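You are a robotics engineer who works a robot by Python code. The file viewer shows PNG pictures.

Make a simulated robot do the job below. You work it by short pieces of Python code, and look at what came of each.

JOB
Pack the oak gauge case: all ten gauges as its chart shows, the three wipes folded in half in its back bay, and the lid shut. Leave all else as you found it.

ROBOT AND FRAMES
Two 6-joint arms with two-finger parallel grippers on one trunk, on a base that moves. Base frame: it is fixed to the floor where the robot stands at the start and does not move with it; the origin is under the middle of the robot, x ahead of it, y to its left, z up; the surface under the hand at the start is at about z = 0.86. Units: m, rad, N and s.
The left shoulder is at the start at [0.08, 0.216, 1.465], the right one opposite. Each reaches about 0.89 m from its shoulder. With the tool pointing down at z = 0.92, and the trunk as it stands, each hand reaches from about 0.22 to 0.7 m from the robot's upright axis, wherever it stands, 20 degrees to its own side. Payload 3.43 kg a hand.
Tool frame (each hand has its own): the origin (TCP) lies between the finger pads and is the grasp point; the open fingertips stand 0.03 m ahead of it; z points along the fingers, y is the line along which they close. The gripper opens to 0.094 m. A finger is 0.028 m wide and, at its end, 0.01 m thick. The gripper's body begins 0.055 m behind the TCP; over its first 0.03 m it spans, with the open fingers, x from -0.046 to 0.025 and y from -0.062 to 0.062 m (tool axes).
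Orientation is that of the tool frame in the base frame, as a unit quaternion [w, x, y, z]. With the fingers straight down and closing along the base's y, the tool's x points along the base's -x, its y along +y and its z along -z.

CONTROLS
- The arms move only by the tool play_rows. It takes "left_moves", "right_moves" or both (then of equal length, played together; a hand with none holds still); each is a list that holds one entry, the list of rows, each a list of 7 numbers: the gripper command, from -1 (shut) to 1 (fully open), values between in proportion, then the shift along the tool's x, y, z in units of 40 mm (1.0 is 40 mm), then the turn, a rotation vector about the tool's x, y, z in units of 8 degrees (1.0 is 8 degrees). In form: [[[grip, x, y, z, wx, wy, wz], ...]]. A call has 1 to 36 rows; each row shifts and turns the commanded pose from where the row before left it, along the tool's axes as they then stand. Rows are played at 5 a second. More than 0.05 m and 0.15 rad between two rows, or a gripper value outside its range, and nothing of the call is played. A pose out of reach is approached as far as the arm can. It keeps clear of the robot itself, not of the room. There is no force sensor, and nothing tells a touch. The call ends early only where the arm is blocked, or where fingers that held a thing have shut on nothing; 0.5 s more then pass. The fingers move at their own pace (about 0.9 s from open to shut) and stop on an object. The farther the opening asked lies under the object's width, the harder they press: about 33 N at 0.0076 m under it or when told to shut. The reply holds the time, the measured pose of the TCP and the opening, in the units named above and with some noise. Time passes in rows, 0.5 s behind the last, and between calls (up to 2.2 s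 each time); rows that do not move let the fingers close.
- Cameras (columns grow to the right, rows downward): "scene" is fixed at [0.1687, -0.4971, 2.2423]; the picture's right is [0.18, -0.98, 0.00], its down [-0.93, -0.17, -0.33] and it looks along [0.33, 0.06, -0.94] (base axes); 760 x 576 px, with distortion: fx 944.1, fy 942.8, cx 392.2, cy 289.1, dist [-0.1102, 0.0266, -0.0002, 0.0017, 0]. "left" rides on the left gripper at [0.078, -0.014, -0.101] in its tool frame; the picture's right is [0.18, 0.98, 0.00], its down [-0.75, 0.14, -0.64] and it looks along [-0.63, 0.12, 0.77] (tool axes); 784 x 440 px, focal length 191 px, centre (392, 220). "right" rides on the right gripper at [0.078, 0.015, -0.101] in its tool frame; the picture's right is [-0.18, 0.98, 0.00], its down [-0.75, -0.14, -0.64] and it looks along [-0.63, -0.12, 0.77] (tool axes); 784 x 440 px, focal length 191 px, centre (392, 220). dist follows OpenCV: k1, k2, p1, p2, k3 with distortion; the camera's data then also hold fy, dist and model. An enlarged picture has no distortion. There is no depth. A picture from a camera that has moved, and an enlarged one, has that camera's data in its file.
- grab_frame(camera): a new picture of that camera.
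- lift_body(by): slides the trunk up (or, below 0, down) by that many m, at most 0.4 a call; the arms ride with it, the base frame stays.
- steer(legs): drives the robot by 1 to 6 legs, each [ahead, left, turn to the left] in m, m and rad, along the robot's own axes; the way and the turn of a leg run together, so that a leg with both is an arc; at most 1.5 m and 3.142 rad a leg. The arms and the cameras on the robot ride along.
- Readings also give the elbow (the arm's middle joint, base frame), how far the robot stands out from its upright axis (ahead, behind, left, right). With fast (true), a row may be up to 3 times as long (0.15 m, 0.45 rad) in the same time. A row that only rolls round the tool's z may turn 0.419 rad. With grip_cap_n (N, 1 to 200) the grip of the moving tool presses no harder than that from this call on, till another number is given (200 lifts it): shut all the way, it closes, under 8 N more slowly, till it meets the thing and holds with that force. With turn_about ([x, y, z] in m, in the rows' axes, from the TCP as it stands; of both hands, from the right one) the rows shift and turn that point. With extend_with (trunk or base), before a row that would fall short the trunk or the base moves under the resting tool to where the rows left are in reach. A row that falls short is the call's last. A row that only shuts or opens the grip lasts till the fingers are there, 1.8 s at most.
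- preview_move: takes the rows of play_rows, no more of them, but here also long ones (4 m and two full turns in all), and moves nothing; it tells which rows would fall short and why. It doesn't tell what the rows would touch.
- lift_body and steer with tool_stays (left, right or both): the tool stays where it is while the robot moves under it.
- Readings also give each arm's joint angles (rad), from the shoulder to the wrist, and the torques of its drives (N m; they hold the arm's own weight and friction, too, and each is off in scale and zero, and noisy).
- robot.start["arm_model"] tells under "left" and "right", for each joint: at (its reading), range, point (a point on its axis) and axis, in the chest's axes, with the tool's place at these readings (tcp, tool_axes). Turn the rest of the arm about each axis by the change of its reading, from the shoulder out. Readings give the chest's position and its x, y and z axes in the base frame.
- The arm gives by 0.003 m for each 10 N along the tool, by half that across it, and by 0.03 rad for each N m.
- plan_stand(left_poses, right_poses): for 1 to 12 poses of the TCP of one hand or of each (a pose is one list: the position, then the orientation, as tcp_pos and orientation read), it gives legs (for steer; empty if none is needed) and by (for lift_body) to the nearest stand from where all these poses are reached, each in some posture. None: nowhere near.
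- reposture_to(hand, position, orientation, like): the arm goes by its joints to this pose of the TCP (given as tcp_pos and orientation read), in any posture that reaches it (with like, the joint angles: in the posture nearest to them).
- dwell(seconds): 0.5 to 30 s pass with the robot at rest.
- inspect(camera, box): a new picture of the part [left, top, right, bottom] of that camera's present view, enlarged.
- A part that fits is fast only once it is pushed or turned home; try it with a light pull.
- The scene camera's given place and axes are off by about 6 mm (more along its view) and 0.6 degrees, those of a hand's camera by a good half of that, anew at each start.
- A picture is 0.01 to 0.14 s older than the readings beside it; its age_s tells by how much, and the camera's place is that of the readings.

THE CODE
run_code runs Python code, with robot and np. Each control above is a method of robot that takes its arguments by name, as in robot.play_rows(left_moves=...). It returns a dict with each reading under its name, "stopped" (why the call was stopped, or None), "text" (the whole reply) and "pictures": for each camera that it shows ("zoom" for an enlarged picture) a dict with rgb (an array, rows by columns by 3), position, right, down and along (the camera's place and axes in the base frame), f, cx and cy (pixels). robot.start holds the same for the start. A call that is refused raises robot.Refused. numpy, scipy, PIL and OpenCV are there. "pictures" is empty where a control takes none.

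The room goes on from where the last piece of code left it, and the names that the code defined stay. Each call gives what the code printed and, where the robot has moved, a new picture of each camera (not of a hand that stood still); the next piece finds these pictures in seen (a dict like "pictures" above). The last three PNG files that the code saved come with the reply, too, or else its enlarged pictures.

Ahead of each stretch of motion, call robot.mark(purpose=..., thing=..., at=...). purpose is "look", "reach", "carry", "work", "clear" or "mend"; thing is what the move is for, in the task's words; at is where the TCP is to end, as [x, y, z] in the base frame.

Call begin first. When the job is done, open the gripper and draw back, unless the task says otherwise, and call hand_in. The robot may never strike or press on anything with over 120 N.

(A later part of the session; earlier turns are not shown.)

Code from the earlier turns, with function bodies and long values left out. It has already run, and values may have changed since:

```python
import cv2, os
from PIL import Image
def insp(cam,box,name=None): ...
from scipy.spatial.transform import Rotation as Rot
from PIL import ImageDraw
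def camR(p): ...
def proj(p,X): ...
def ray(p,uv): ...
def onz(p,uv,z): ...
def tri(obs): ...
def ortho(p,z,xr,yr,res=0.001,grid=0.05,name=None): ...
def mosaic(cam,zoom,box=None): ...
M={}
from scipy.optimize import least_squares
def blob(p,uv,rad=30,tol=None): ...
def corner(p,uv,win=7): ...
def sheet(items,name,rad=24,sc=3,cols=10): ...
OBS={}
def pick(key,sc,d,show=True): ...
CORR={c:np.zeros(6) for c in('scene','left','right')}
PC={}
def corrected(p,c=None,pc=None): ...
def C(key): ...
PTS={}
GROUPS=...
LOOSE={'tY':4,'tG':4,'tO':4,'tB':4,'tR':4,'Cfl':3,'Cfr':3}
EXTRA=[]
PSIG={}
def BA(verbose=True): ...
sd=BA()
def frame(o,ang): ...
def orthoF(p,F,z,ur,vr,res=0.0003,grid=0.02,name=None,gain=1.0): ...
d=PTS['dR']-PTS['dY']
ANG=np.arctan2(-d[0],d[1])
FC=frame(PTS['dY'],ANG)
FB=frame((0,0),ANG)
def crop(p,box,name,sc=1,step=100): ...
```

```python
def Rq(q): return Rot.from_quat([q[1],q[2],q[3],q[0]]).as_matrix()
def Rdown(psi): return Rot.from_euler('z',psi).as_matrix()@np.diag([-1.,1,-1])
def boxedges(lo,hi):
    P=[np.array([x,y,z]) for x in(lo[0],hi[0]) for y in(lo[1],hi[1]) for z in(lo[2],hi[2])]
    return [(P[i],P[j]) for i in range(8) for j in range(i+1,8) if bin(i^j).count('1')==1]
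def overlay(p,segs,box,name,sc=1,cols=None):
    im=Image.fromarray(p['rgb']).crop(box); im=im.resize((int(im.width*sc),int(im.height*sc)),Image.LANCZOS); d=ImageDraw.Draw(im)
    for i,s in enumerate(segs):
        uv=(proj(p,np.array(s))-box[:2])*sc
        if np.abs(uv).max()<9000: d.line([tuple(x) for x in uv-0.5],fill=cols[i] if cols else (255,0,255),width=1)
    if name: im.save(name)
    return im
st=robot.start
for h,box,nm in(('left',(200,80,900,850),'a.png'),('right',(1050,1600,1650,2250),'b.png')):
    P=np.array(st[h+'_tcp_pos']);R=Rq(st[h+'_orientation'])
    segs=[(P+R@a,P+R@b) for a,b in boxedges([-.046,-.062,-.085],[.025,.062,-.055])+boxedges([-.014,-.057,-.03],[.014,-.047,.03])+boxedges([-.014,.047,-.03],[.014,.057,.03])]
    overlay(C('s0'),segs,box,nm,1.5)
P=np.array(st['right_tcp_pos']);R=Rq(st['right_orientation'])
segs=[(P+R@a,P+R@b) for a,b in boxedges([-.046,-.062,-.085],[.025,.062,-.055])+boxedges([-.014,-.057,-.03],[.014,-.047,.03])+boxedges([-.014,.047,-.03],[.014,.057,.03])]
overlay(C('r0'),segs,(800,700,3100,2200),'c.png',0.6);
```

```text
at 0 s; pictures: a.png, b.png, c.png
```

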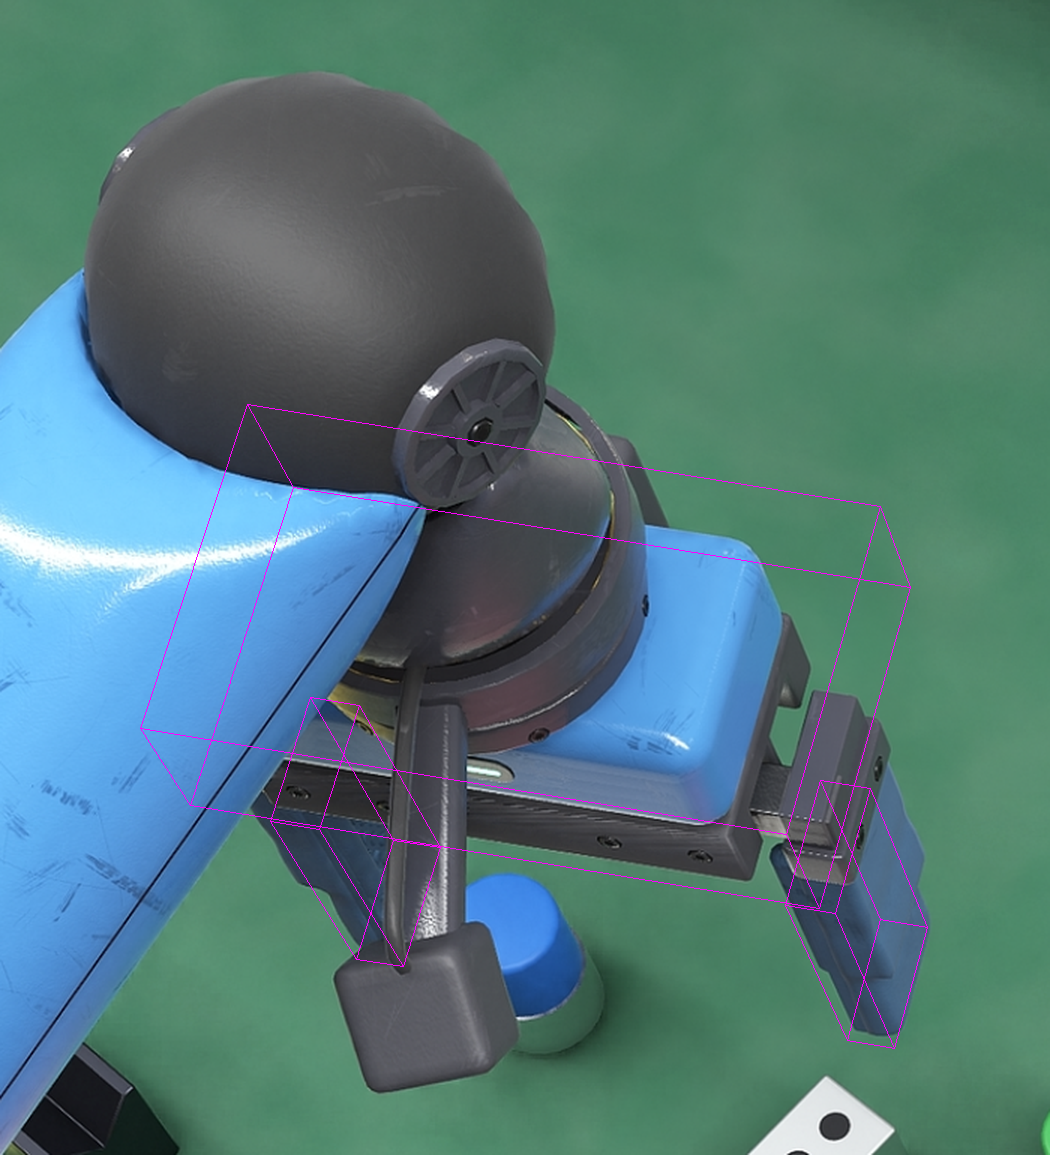

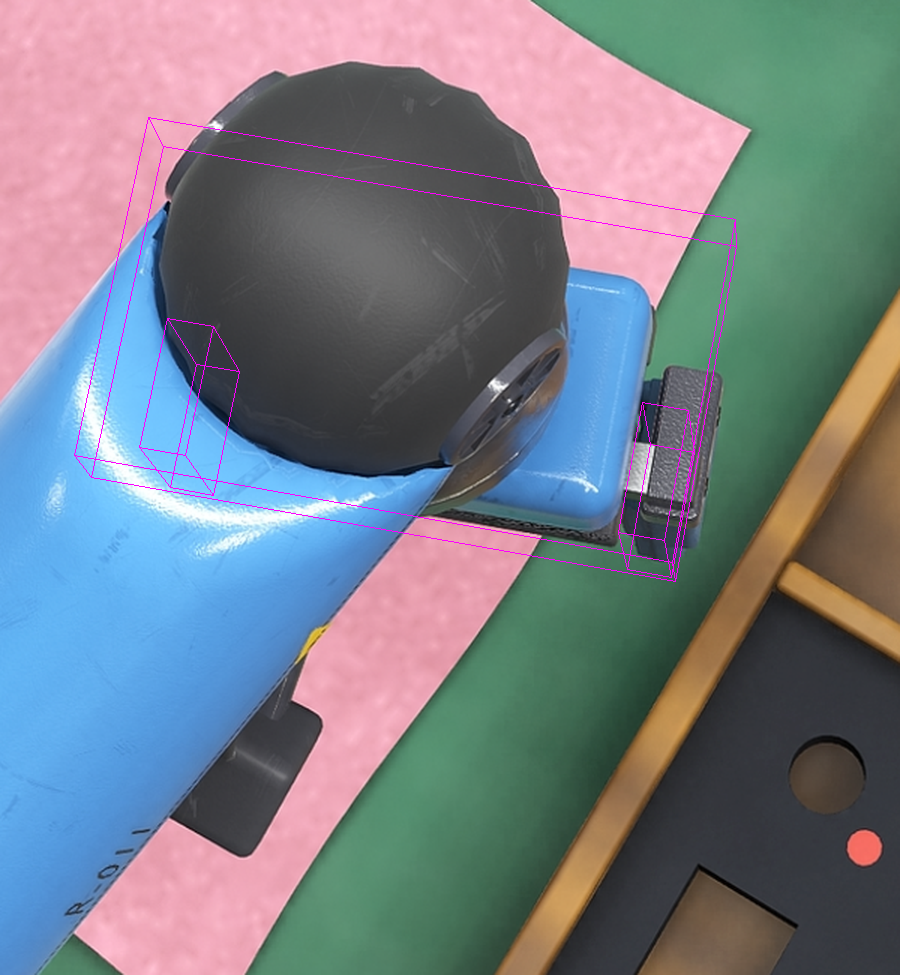

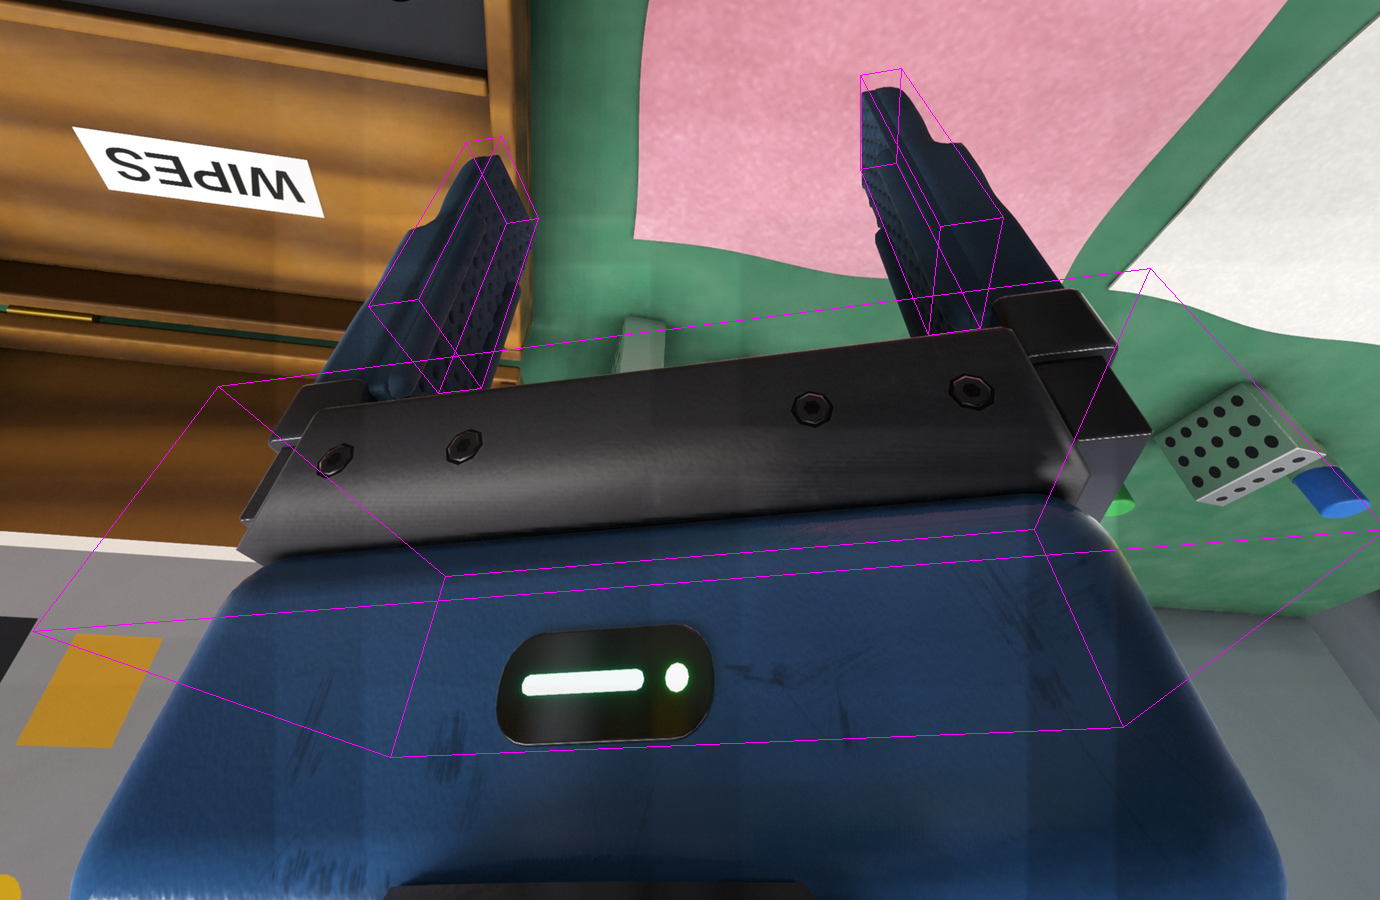

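```python
from scipy.spatial.transform import Slerp
AM=robot.start['arm_model']; ST=robot.start
def fk(h,q,full=False):
    m=AM[h]; R=np.eye(3); t=np.zeros(3); pts=[]
    for i in range(7):
        a=np.array(m['axis'][i]); p=np.array(m['point'][i]); pts.append(R@p+t)
        if np.linalg.norm(a)<0.5: continue
        Ri=Rot.from_rotvec(a/np.linalg.norm(a)*(q[i]-m['at'][i])).as_matrix()
        t=t+R@(p-Ri@p); R=R@Ri
    out=(R@np.array(m['tcp'])+t, R@np.array(m['tool_axes']).T)
    return out+(pts,) if full else out
JI=[0,1,3,4,5,6]
def ik(h,P,R,chest=None,q0=None):
    cp,cR=chest if chest is not None else (np.array(ST['chest position']),np.array(ST['chest axes']).T)
    Pl=cR.T@(P-cp); Rl=cR.T@R; rg=np.array(AM[h]['range'])[JI]
    q0=np.array(ST[h+'_joint angles'] if q0 is None else q0)
    def f(x):
        q=np.zeros(7); q[JI]=x; p,r=fk(h,q)
        return np.r_[p-Pl,0.3*Rot.from_matrix(r@Rl.T).as_rotvec()]
    s=least_squares(f,np.clip(q0[JI],rg[:,0]+1e-3,rg[:,1]-1e-3),bounds=(rg[:,0],rg[:,1]))
    q=np.zeros(7); q[JI]=s.x; return q,np.linalg.norm(s.fun)
def B(u,v,z): return FB[1]*u+FB[2]*v+np.array([0,0,z])
def toB(P): P=np.asarray(P); return np.stack([P@FB[1],P@FB[2],P[...,2]],-1)
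CMD={h:dict(p=np.array(ST[h+'_tcp_pos']),R=Rq(ST[h+'_orientation']),g=0.094) for h in('left','right')}
def dense(h,wps):
    # wps: dicts p,R,g,v (speed of the leg to it),b (corner blend)
    c=CMD[h]; P=[c['p']];Rs=[c['R']];G=[c['g']];V=[];Bl=[0]
    for w in wps:
        P.append(np.array(w.get('p',P[-1]),float));Rs.append(w.get('R',Rs[-1]));G.append(w.get('g',G[-1]));V.append(w.get('v',0.23));Bl.append(w.get('b',0.03))
    n=len(wps); L=[max(np.linalg.norm(P[i+1]-P[i]),1e-6) for i in range(n)]
    sl=Slerp(np.arange(n+1),Rot.from_matrix(np.array(Rs)))
    s=np.linspace(0,n,n*120+1); i=np.minimum(s.astype(int),n-1); fr=s-i
    Pa=np.array(P); X=Pa[i]*(1-fr[:,None])+Pa[i+1]*fr[:,None]
    for k in range(1,n):
        a=min(Bl[k]/L[k-1],0.5); b=min(Bl[k]/L[k],0.5)
        if Bl[k]<=0: continue
        m=(s>=k-a)&(s<=k+b); t=np.where(s[m]<k,0.5*(s[m]-(k-a))/a,0.5+0.5*(s[m]-k)/b)[:,None]
        A=P[k]+(P[k-1]-P[k])*a; Bq=P[k]+(P[k+1]-P[k])*b
        X[m]=(1-t)**2*A+2*t*(1-t)*P[k]+t*t*Bq
    Rr=sl(s); g=np.interp(s,np.arange(n+1),G)
    ds=np.linalg.norm(np.diff(X,axis=0),axis=1); da=(Rr[:-1].inv()*Rr[1:]).magnitude()
    vmax=np.array(V)[i[:-1]]
    d=np.maximum(np.maximum(ds,da*0.23/0.68),1e-7); vl=np.r_[vmax,vmax[-1]].copy(); acc=0.5
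    vl[0]=vl[-1]=0.02
    for k in range(1,len(vl)): vl[k]=min(vl[k],np.sqrt(vl[k-1]**2+2*acc*d[k-1]))
    for k in range(len(vl)-2,-1,-1): vl[k]=min(vl[k],np.sqrt(vl[k+1]**2+2*acc*d[k]))
    T=np.r_[0,np.cumsum(d/(0.5*(vl[1:]+vl[:-1])))]
    return T,s,X,sl,g
def sample(D,N):
    T,s,X,sl,g=D; t=np.linspace(0,T[-1],N+1)[1:]
    ss=np.clip(np.interp(t,T,s),0,s[-1])
    return [dict(p=np.array([np.interp(x,s,X[:,k]) for k in range(3)]),R=sl(x).as_matrix(),g=np.interp(x,s,g)) for x in ss]
def torows(h,poses,c=None):
    c=c or CMD[h]; p,R=c['p'],c['R']; rows=[]
    for w in poses:
        rows.append([float(np.clip(2*w['g']/0.094-1,-1,1))]+list(map(float,R.T@(w['p']-p)/0.04))+list(map(float,Rot.from_matrix(R.T@w['R']).as_rotvec()/np.radians(8))))
        p,R=w['p'],w['R']
    return rows
def plan(**W):
    D={h:dense(h,w) for h,w in W.items()}; N=max(int(np.ceil(d[0][-1]/0.2)) for d in D.values())
    return {h:sample(d,N) for h,d in D.items()}
def preview(PL):
    N=len(next(iter(PL.values())))
    return robot.preview_move(**{h+'_moves':[torows(h,PL[h])[:36]] for h in PL})['text'],N
def status(r=None):
    r=r or ST
    for h in('left','right'):
        P=np.array(r[h+'_tcp_pos']);R=Rq(r[h+'_orientation'])
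        print(h,'B',toB(P),'err mm',((P-CMD[h]['p'])*1000).round(1),'rot mrad',(Rot.from_matrix(R@CMD[h]['R'].T).as_rotvec()*1000).round(0),'open',r[h+'_opening'],'q',r[h+'_joint angles'])
    print('t',r['t'],'chest',r['chest position'],'base',r['robot x, y, heading'],'stopped',r['stopped'])
LOG=[]
def play(PL,quiet=False,**kw):
    global ST
    N=len(next(iter(PL.values())))
    for k in range(0,N,36):
        r=robot.play_rows(**{h+'_moves':[torows(h,PL[h][k:k+36])] for h in PL},**kw)
        for h in PL: CMD[h]=dict(PL[h][min(k+36,N)-1])
        ST=r; LOG.append(r['text'])
        if r['stopped']: print(r['text']); status(); raise RuntimeError('stopped')
    if not quiet: status()
    return r
def go(kw={},**W): return play(plan(**W),**kw)
pA=[onz(C('s0'),OBS[('s0',n)],0.914) for n in('A0','A2','A4')]
psiA=np.arctan2(*(pA[2]-pA[0])[[1,0]]); print(pA[1],toB(pA[1]),np.degrees(psiA))
PL=plan(right=[dict(p=B(0.62,-0.235,1.0),R=Rdown(psiA),g=0.05),dict(p=pA[1]+[0,0,0.06])],left=[dict(p=B(0.50,0.33,1.11),R=Rdown(np.radians(-50)),b=0.1),dict(p=B(0.2,0.5,0.995),R=Rdown(ANG-np.pi/2),g=0.05)])
print(preview(PL))
for h in PL:
    q=None
    for w in PL[h]:
        q,e=ik(h,w['p'],w['R'],q0=q); print(h,toB(w['p']),q.round(2),round(e,4))
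```

```text
[ 0.5535 -0.464   0.914 ] [ 0.6817 -0.2386  0.914 ] -24.990358282622534
('left hand would fall short: row 2, 3, 4, 5, 6, 7, 8, 9, 10, 11, 12, 13, 14, 15, 16 (row 2: joint 5 at its end (1 is at the shoulder); short by 0.008 m and 0.017 rad; another posture of the arm reaches the last pose; with extend_with the robot looks for a place from which the rows are in reach)', 17)
right [ 0.4621 -0.2407  0.9981] [ 0.57 -0.06  0.    2.08 -0.   -2.01 -0.56] 0.0
right [ 0.4686 -0.2404  0.9982] [ 0.57 -0.05  0.    2.06 -0.   -2.01 -0.54] 0.0
right [ 0.4783 -0.2401  0.9983] [ 0.56 -0.02  0.    2.03 -0.   -2.   -0.51] 0.0
right [ 0.4913 -0.2396  0.9985] [ 0.55  0.01  0.    1.99 -0.   -2.   -0.46] 0.0
right [ 0.5076 -0.239   0.9987] [ 0.54  0.06  0.    1.94 -0.   -2.   -0.41] 0.0
right [ 0.5261 -0.2384  0.9989] [ 0.53  0.1   0.    1.89 -0.   -1.99 -0.35] 0.0
right [ 0.5446 -0.2377  0.9991] [ 0.52  0.15  0.    1.82 -0.   -1.97 -0.29] 0.0
right [ 0.5632 -0.237   0.9993] [ 0.51  0.2   0.    1.76 -0.   -1.96 -0.23] 0.0
right [ 0.5817 -0.2364  0.9995] [ 0.51  0.25  0.    1.69 -0.   -1.94 -0.17] 0.0
right [ 0.6003 -0.2358  0.9994] [ 0.5   0.3   0.    1.62 -0.   -1.92 -0.12] 0.0
right [ 0.6187 -0.2357  0.9971] [ 0.49  0.35  0.    1.54  0.   -1.89 -0.06] 0.0
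right [ 0.6366 -0.2361  0.9925] [ 0.49  0.4   0.    1.46  0.   -1.85 -0.05] 0.0
right [ 0.6518 -0.2369  0.9866] [ 0.49  0.44  0.    1.37  0.   -1.81 -0.05] 0.0
right [ 0.6637 -0.2376  0.9816] [ 0.49  0.47  0.    1.3   0.   -1.77 -0.05] 0.0
right [ 0.6727 -0.2381  0.9778] [ 0.48  0.5   0.    1.24  0.   -1.74 -0.05] 0.0
right [ 0.6787 -0.2384  0.9753] [ 0.48  0.52  0.    1.2   0.   -1.72 -0.05] 0.0
right [ 0.6817 -0.2386  0.974 ] [ 0.48  0.53  0.    1.18  0.   -1.71 -0.05] 0.0
left [0.6343 0.1267 1.211 ] [-0.52  1.08  0.    0.89  0.   -1.97  0.48] 0.0
left [0.6195 0.149  1.1999] [-0.49  1.01  0.    1.    0.   -2.01  0.36] 0.004
left [0.5988 0.1804 1.1843] [-0.44  0.93  0.    1.09  0.   -2.01  0.18] 0.0172
left [0.5779 0.212  1.1686] [-0.39  0.84  0.    1.2   0.   -2.01  0.  ] 0.0269
left [0.5571 0.2436 1.1529] [-0.34  0.75  0.    1.3   0.   -2.01 -0.18] 0.0329
left [0.5355 0.2745 1.1374] [-0.28  0.66  0.    1.4   0.   -2.01 -0.37] 0.036
left [0.5115 0.3031 1.1223] [-0.22  0.58  0.    1.5   0.   -2.01 -0.56] 0.038
left [0.4841 0.3296 1.1076] [-0.16  0.49  0.    1.59  0.   -2.01 -0.75] 0.0391
left [0.452  0.3549 1.0925] [-0.09  0.4   0.    1.69  0.   -2.01 -0.94] 0.0393
left [0.417  0.377  1.0782] [-0.02  0.3   0.    1.79  0.   -2.01 -1.14] 0.0384
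left [0.3808 0.3975 1.0643] [ 0.05  0.22  0.    1.87  0.   -2.01 -1.35] 0.0356
left [0.3446 0.4181 1.0504] [ 0.14  0.15  0.    1.93  0.   -2.01 -1.56] 0.0307
left [0.3084 0.4386 1.0366] [ 0.23  0.09  0.    1.98  0.   -2.01 -1.78] 0.024
left [0.2722 0.4591 1.0227] [ 0.34  0.04  0.    2.    0.   -2.01 -2.01] 0.0161
left [0.2363 0.4794 1.0089] [ 0.45  0.01  0.    2.02  0.   -2.01 -2.25] 0.0074
left [0.2107 0.4939 0.9991] [ 0.53 -0.01  0.    2.01  0.   -2.01 -2.43] 0.0009
left [0.2   0.5   0.995] [ 0.57 -0.01  0.    2.01  0.   -2.   -2.5 ] 0.0
at 0 s; pictures: scene
```

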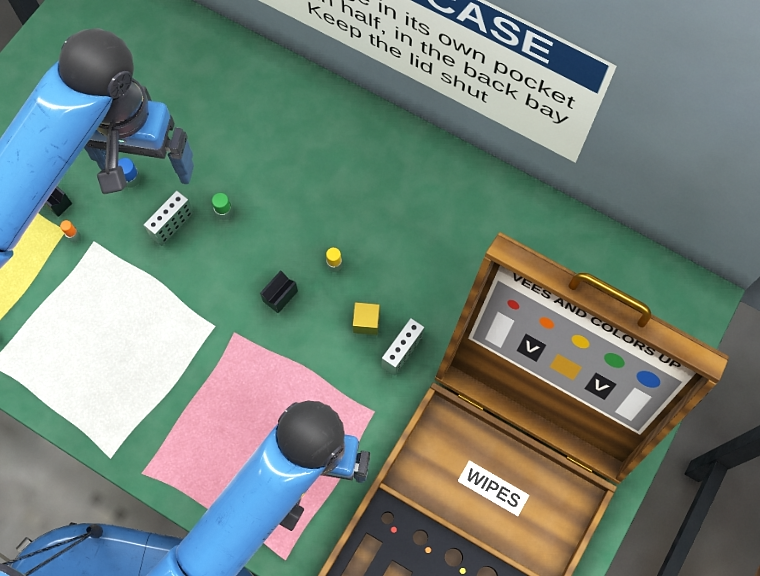

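```python
PL=plan(right=[dict(p=B(0.62,-0.235,0.995),R=Rdown(psiA),g=0.05),dict(p=pA[1]+[0,0,0.06])],left=[dict(p=B(0.55,0.30,1.02),R=Rdown(np.radians(-50)),b=0.12),dict(p=B(0.2,0.5,0.98),R=Rdown(ANG-np.pi/2),g=0.06)])
pv=preview(PL); print(pv)
if pv[0].startswith('every'):
    robot.mark(purpose='reach',thing='1-2-3 block gauge',at=list(map(float,pA[1]+[0,0,0.008])))
    r=play(PL); print(r['text'])
```

```text
('every row is in reach', 17)
left B [0.1997 0.5002 0.9806] err mm [-0.2  0.3  0.6] rot mrad [ 2. -3. -2.] open 0.0596 q [0.572, -0.026, 0.0, 1.981, 0.002, -1.95, -2.505]
right B [ 0.6821 -0.2387  0.9747] err mm [ 0.4 -0.2  0.7] rot mrad [-1. -6.  1.] open 0.05 q [0.483, 0.527, 0.0, 1.19, 0.002, -1.712, -0.049]
t 3.9 chest [0.0004, -0.0001, 1.4646] base [0.0018, 0.0003, 0.002] stopped None
t: 3.9
left_tcp_pos: [0.3635, 0.3974, 0.9806]
left_orientation: [0.0, 0.823, 0.568, 0.002]
left_opening: 0.0596
left_joint angles: [0.572, -0.026, 0.0, 1.981, 0.002, -1.95, -2.505]
left_joint torques: [1.18, 11.14, 2.08, 4.15, -0.45, 0.57, 0.15]
left_elbow: [0.103, 0.23, 1.102]
right_tcp_pos: [0.5539, -0.4642, 0.9747]
right_orientation: [0.003, 0.216, 0.976, 0.0]
right_opening: 0.05
right_joint angles: [0.483, 0.527, 0.0, 1.19, 0.002, -1.712, -0.049]
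right_joint torques: [-1.51, 17.67, 0.28, 8.12, -0.13, -0.09, 0.17]
right_elbow: [0.27, -0.315, 1.17]
left joints allow a turn about the tool's z of: [0.349, -5.411]
right joints allow a turn about the tool's z of: [2.967, -2.967]
trunk travel left (down, up): [-0.796, 0.044]
robot x, y, heading: [0.0018, 0.0003, 0.002]
stands out: [0.6, 0.35, 0.5, 0.52]
chest position: [0.0004, -0.0001, 1.4646]
chest axes: [[1.0, 0.0, -0.0003], [0.0, 1.0, 0.0001], [0.0003, -0.0001, 1.0]]
at 4 s; pictures: scene, right, left
```

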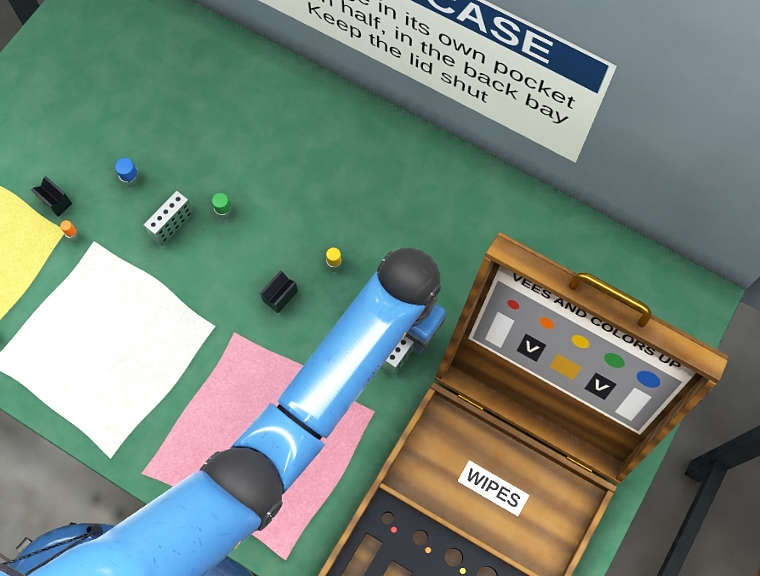

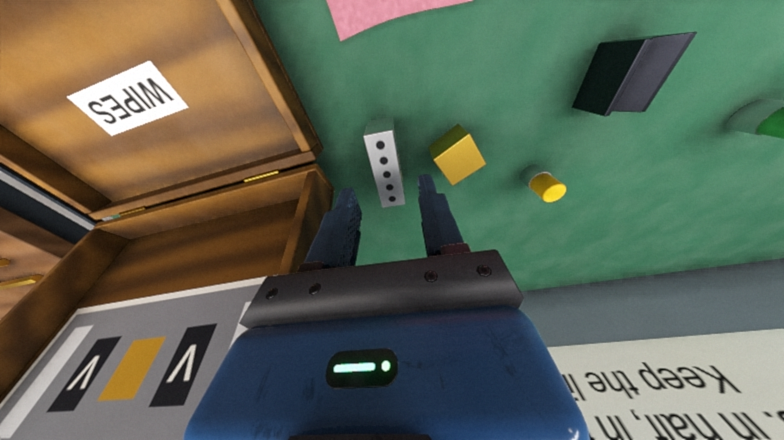

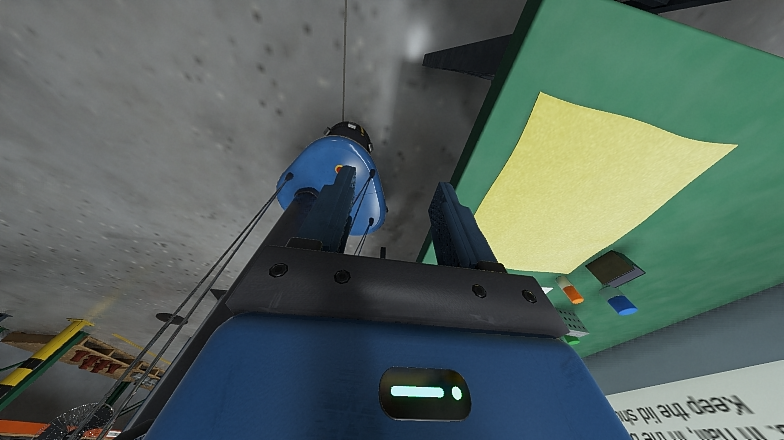

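```python
def snap(key,cam,zoom=4,box=None,show=True,size=1500):
    M[key]=mosaic(cam,zoom,box); M[key]['st']={k:v for k,v in ST.items() if k not in('pictures',)}
    im=Image.fromarray(M[key]['rgb']); w=im.width; im.thumbnail((size,1100)); M[key]['sc']=w/im.width
    if show: im.save(key+'.png')
    print(key,M[key]['rgb'].shape,'scale',M[key]['sc'])
snap('r1','right',5,[0,0,784,440]); snap('l1','left',5,[150,0,784,380]); snap('s1','scene',4,[0,100,480,576])
print(M['r1']['position'],M['l1']['position'])
```

```text
r1 (2200, 3920, 3) scale 2.6133333333333333
l1 (1900, 3170, 3) scale 2.1133333333333333
s1 (1967, 1980, 3) scale 1.7886178861788617
[ 0.4897 -0.4178  1.0758] [0.377  0.4745 1.0817]
at 4 s; pictures: r1.png, l1.png, s1.png
```

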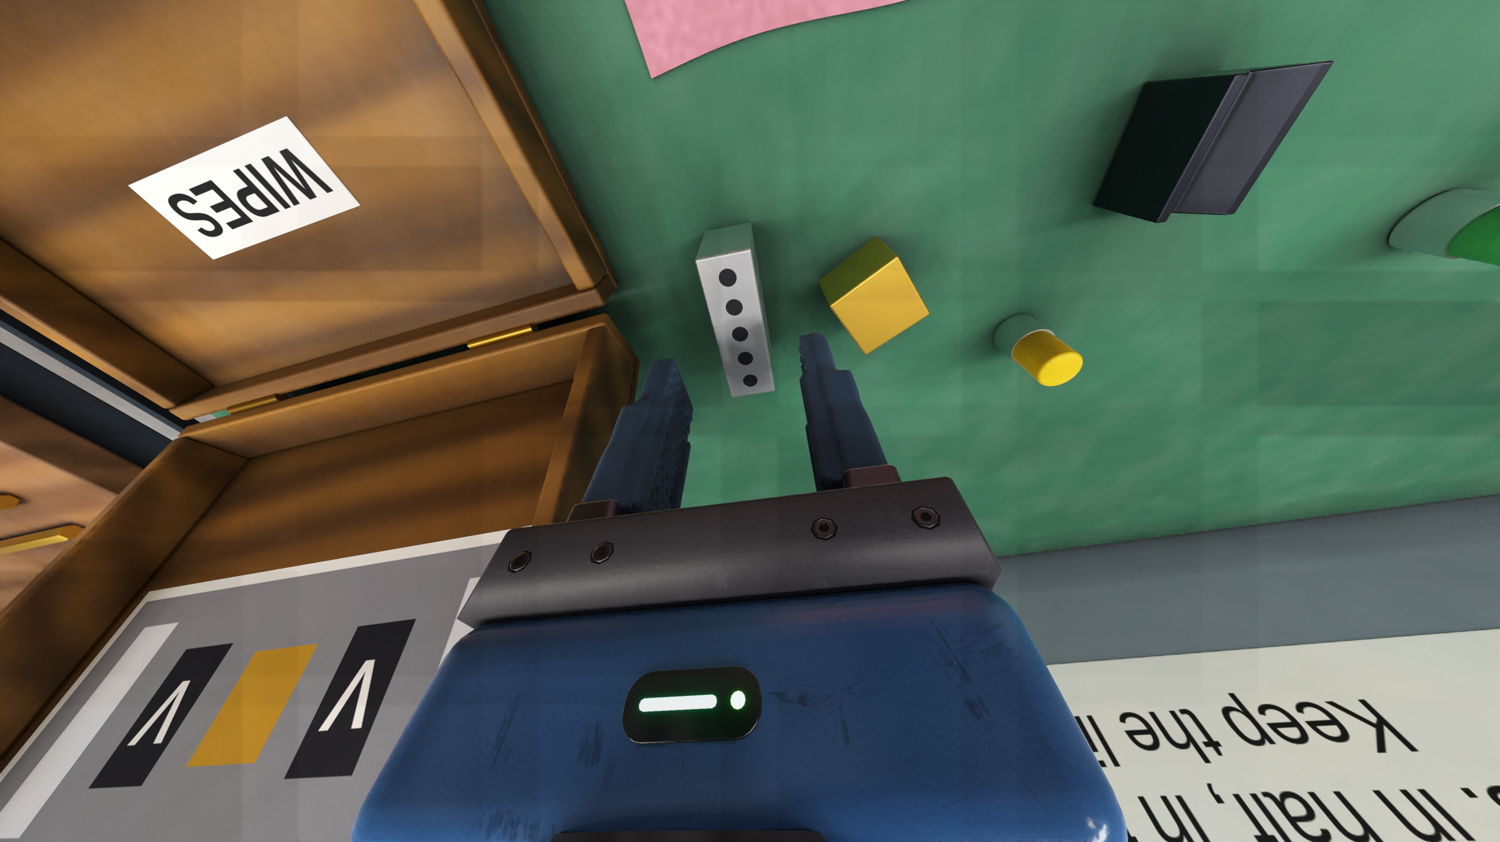

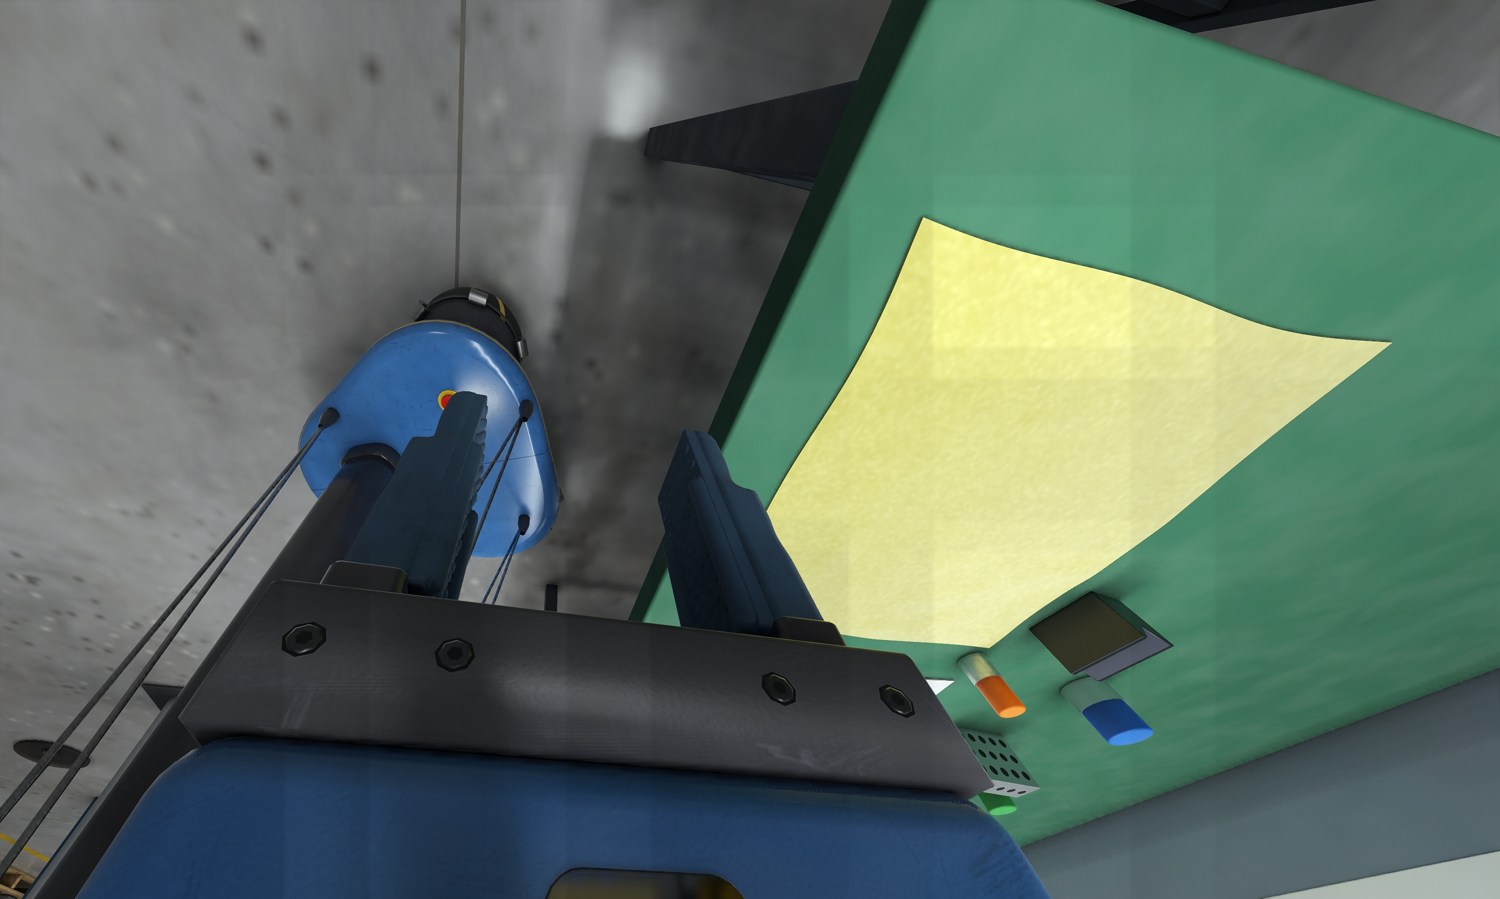

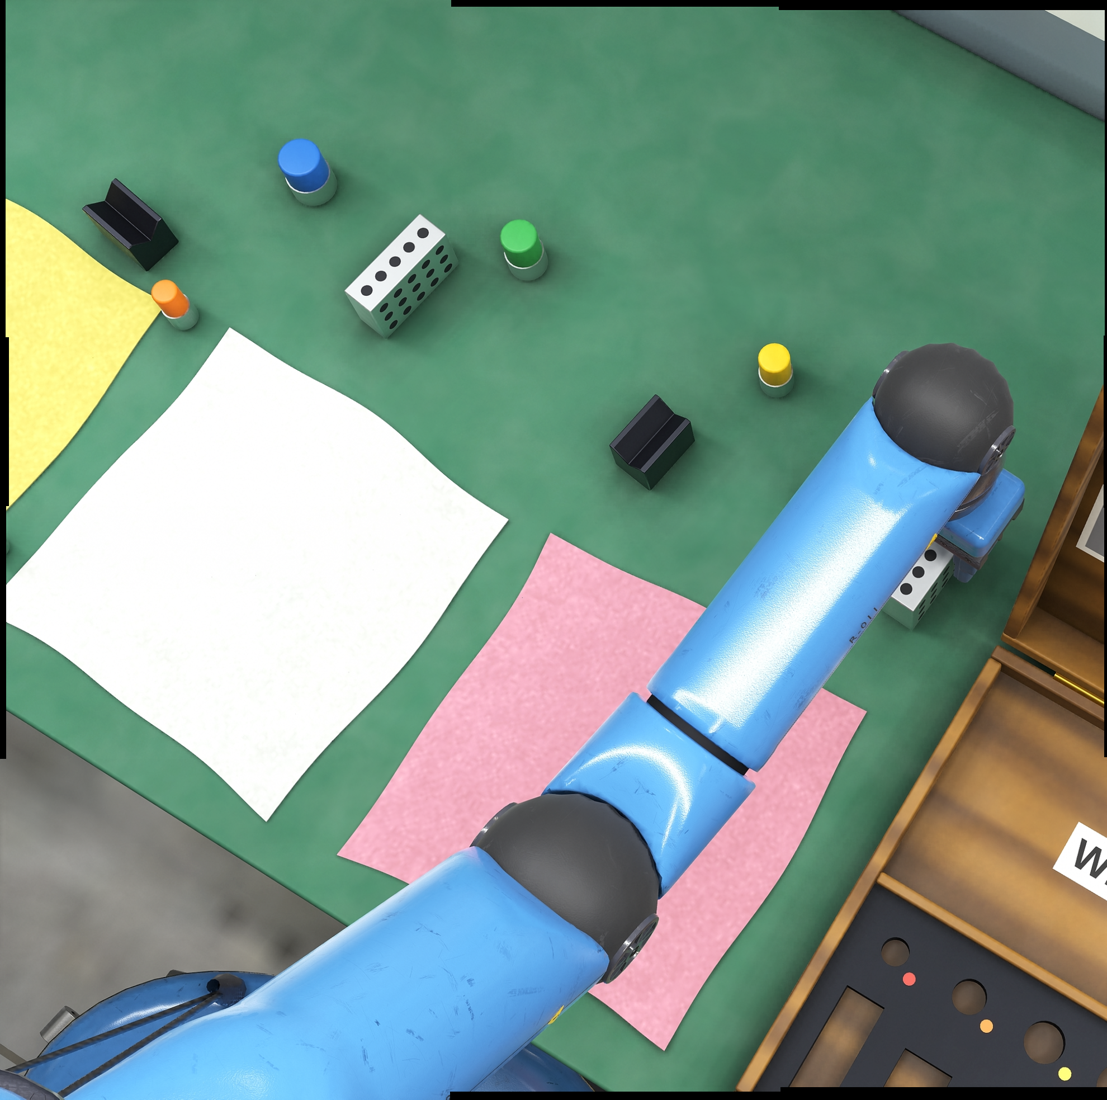

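```python
pick('r1',M['r1']['sc'],dict(P2=(652,79,'c'),Lnr=(128,186,'c'),Lnl=(287,116,'c'),Lfl=(360,205,'c'),Lfr=(214,259,'c'),A0=(728,277,'B'),A2=(740,334,'b'),A4=(750,380,'b'),Kr=(145,627,'c'),Kv=(187,649,'c'),Kc=(150,591,'c'),Cfl=(929,314,'c'),Cfr=(866,353,'c'),tY=(1060,368,'B')))
pick('l1',M['l1']['sc'],dict(Y4=(923,217,'c'),Y1=(1391,342,'c'),W1=(954,680,'c'),B0=(1000,790,'b'),B2=(1020,792,'b'),tB=(1131,736,'B'),tO=(1012,711,'B')))
pick('s1',M['s1']['sc'],dict(tB=(300,157,'B'),B1=(381,276,'b')))
```

```text
at 4 s; pictures: pk_r1.png, pk_l1.png, pk_s1.png
```

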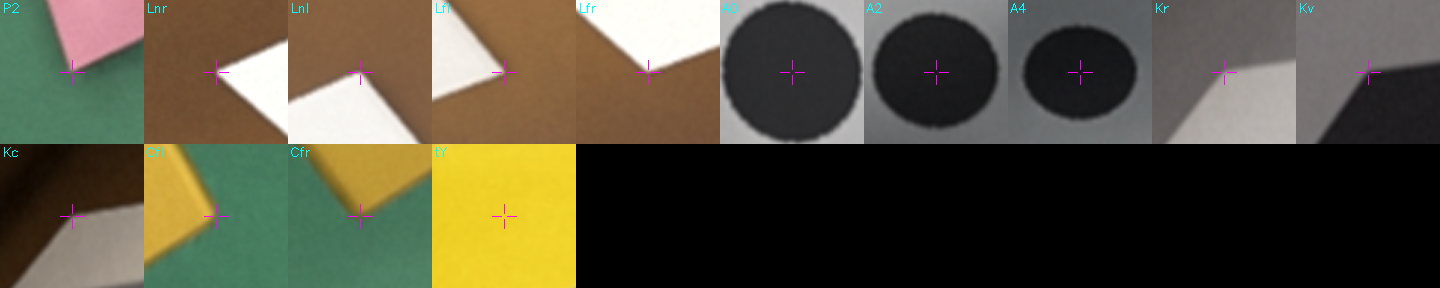

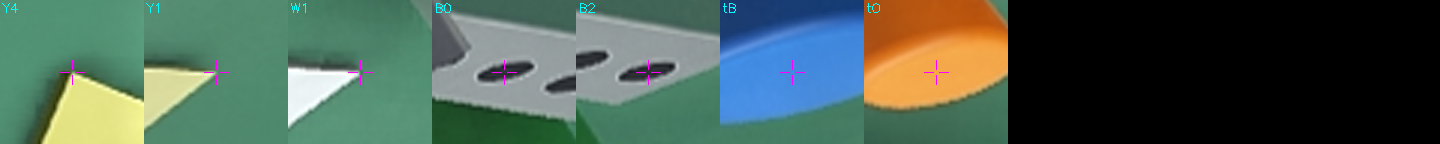

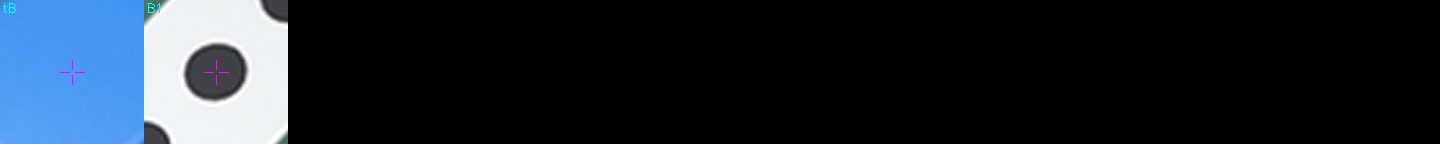

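```python
OBS[('l1','B4')]=OBS.pop(('l1','B2')); OBS[('l1','B2')]=OBS.pop(('l1','B0'))
for k in(('l1','tB'),('l1','tO'),('r1','tY')): OBS.pop(k)
for k in('r0','l0'): M[k]['st']={a:b for a,b in robot.start.items() if a!='pictures'}
def mount(h):
    T=[];Rr=[]
    for k,p in M.items():
        if p['cam']==h:
            P=np.array(p['st'][h+'_tcp_pos']);R=Rq(p['st'][h+'_orientation'])
            T.append(R.T@(p['position']-P)); Rr.append(R.T@camR(p))
    return np.array(T),np.array(Rr)
for h in('left','right'): print(h,*mount(h),sep='\n')
crop(M['r1'],(1150,800,2700,1700),'a.png',1); crop(M['l1'],(300,750,2150,1650),'b.png',0.85)
```

```text
left
[[ 0.0776 -0.0148 -0.1008]
 [ 0.0772 -0.0145 -0.1009]]
[[[ 0.1829 -0.7528 -0.6323]
  [ 0.9831  0.1397  0.118 ]
  [-0.0005 -0.6433  0.7656]]

 [[ 0.1838 -0.7542 -0.6305]
  [ 0.983   0.1392  0.1201]
  [-0.0028 -0.6418  0.7669]]]
right
[[ 0.0773  0.0151 -0.1013]
 [ 0.0772  0.0151 -0.1015]]
[[[-0.1845 -0.7516 -0.6333]
  [ 0.9828 -0.1416 -0.1183]
  [-0.0007 -0.6442  0.7648]]

 [[-0.1846 -0.7537 -0.6308]
  [ 0.9828 -0.1425 -0.1174]
  [-0.0013 -0.6416  0.767 ]]]
at 4 s; pictures: a.png, b.png
```

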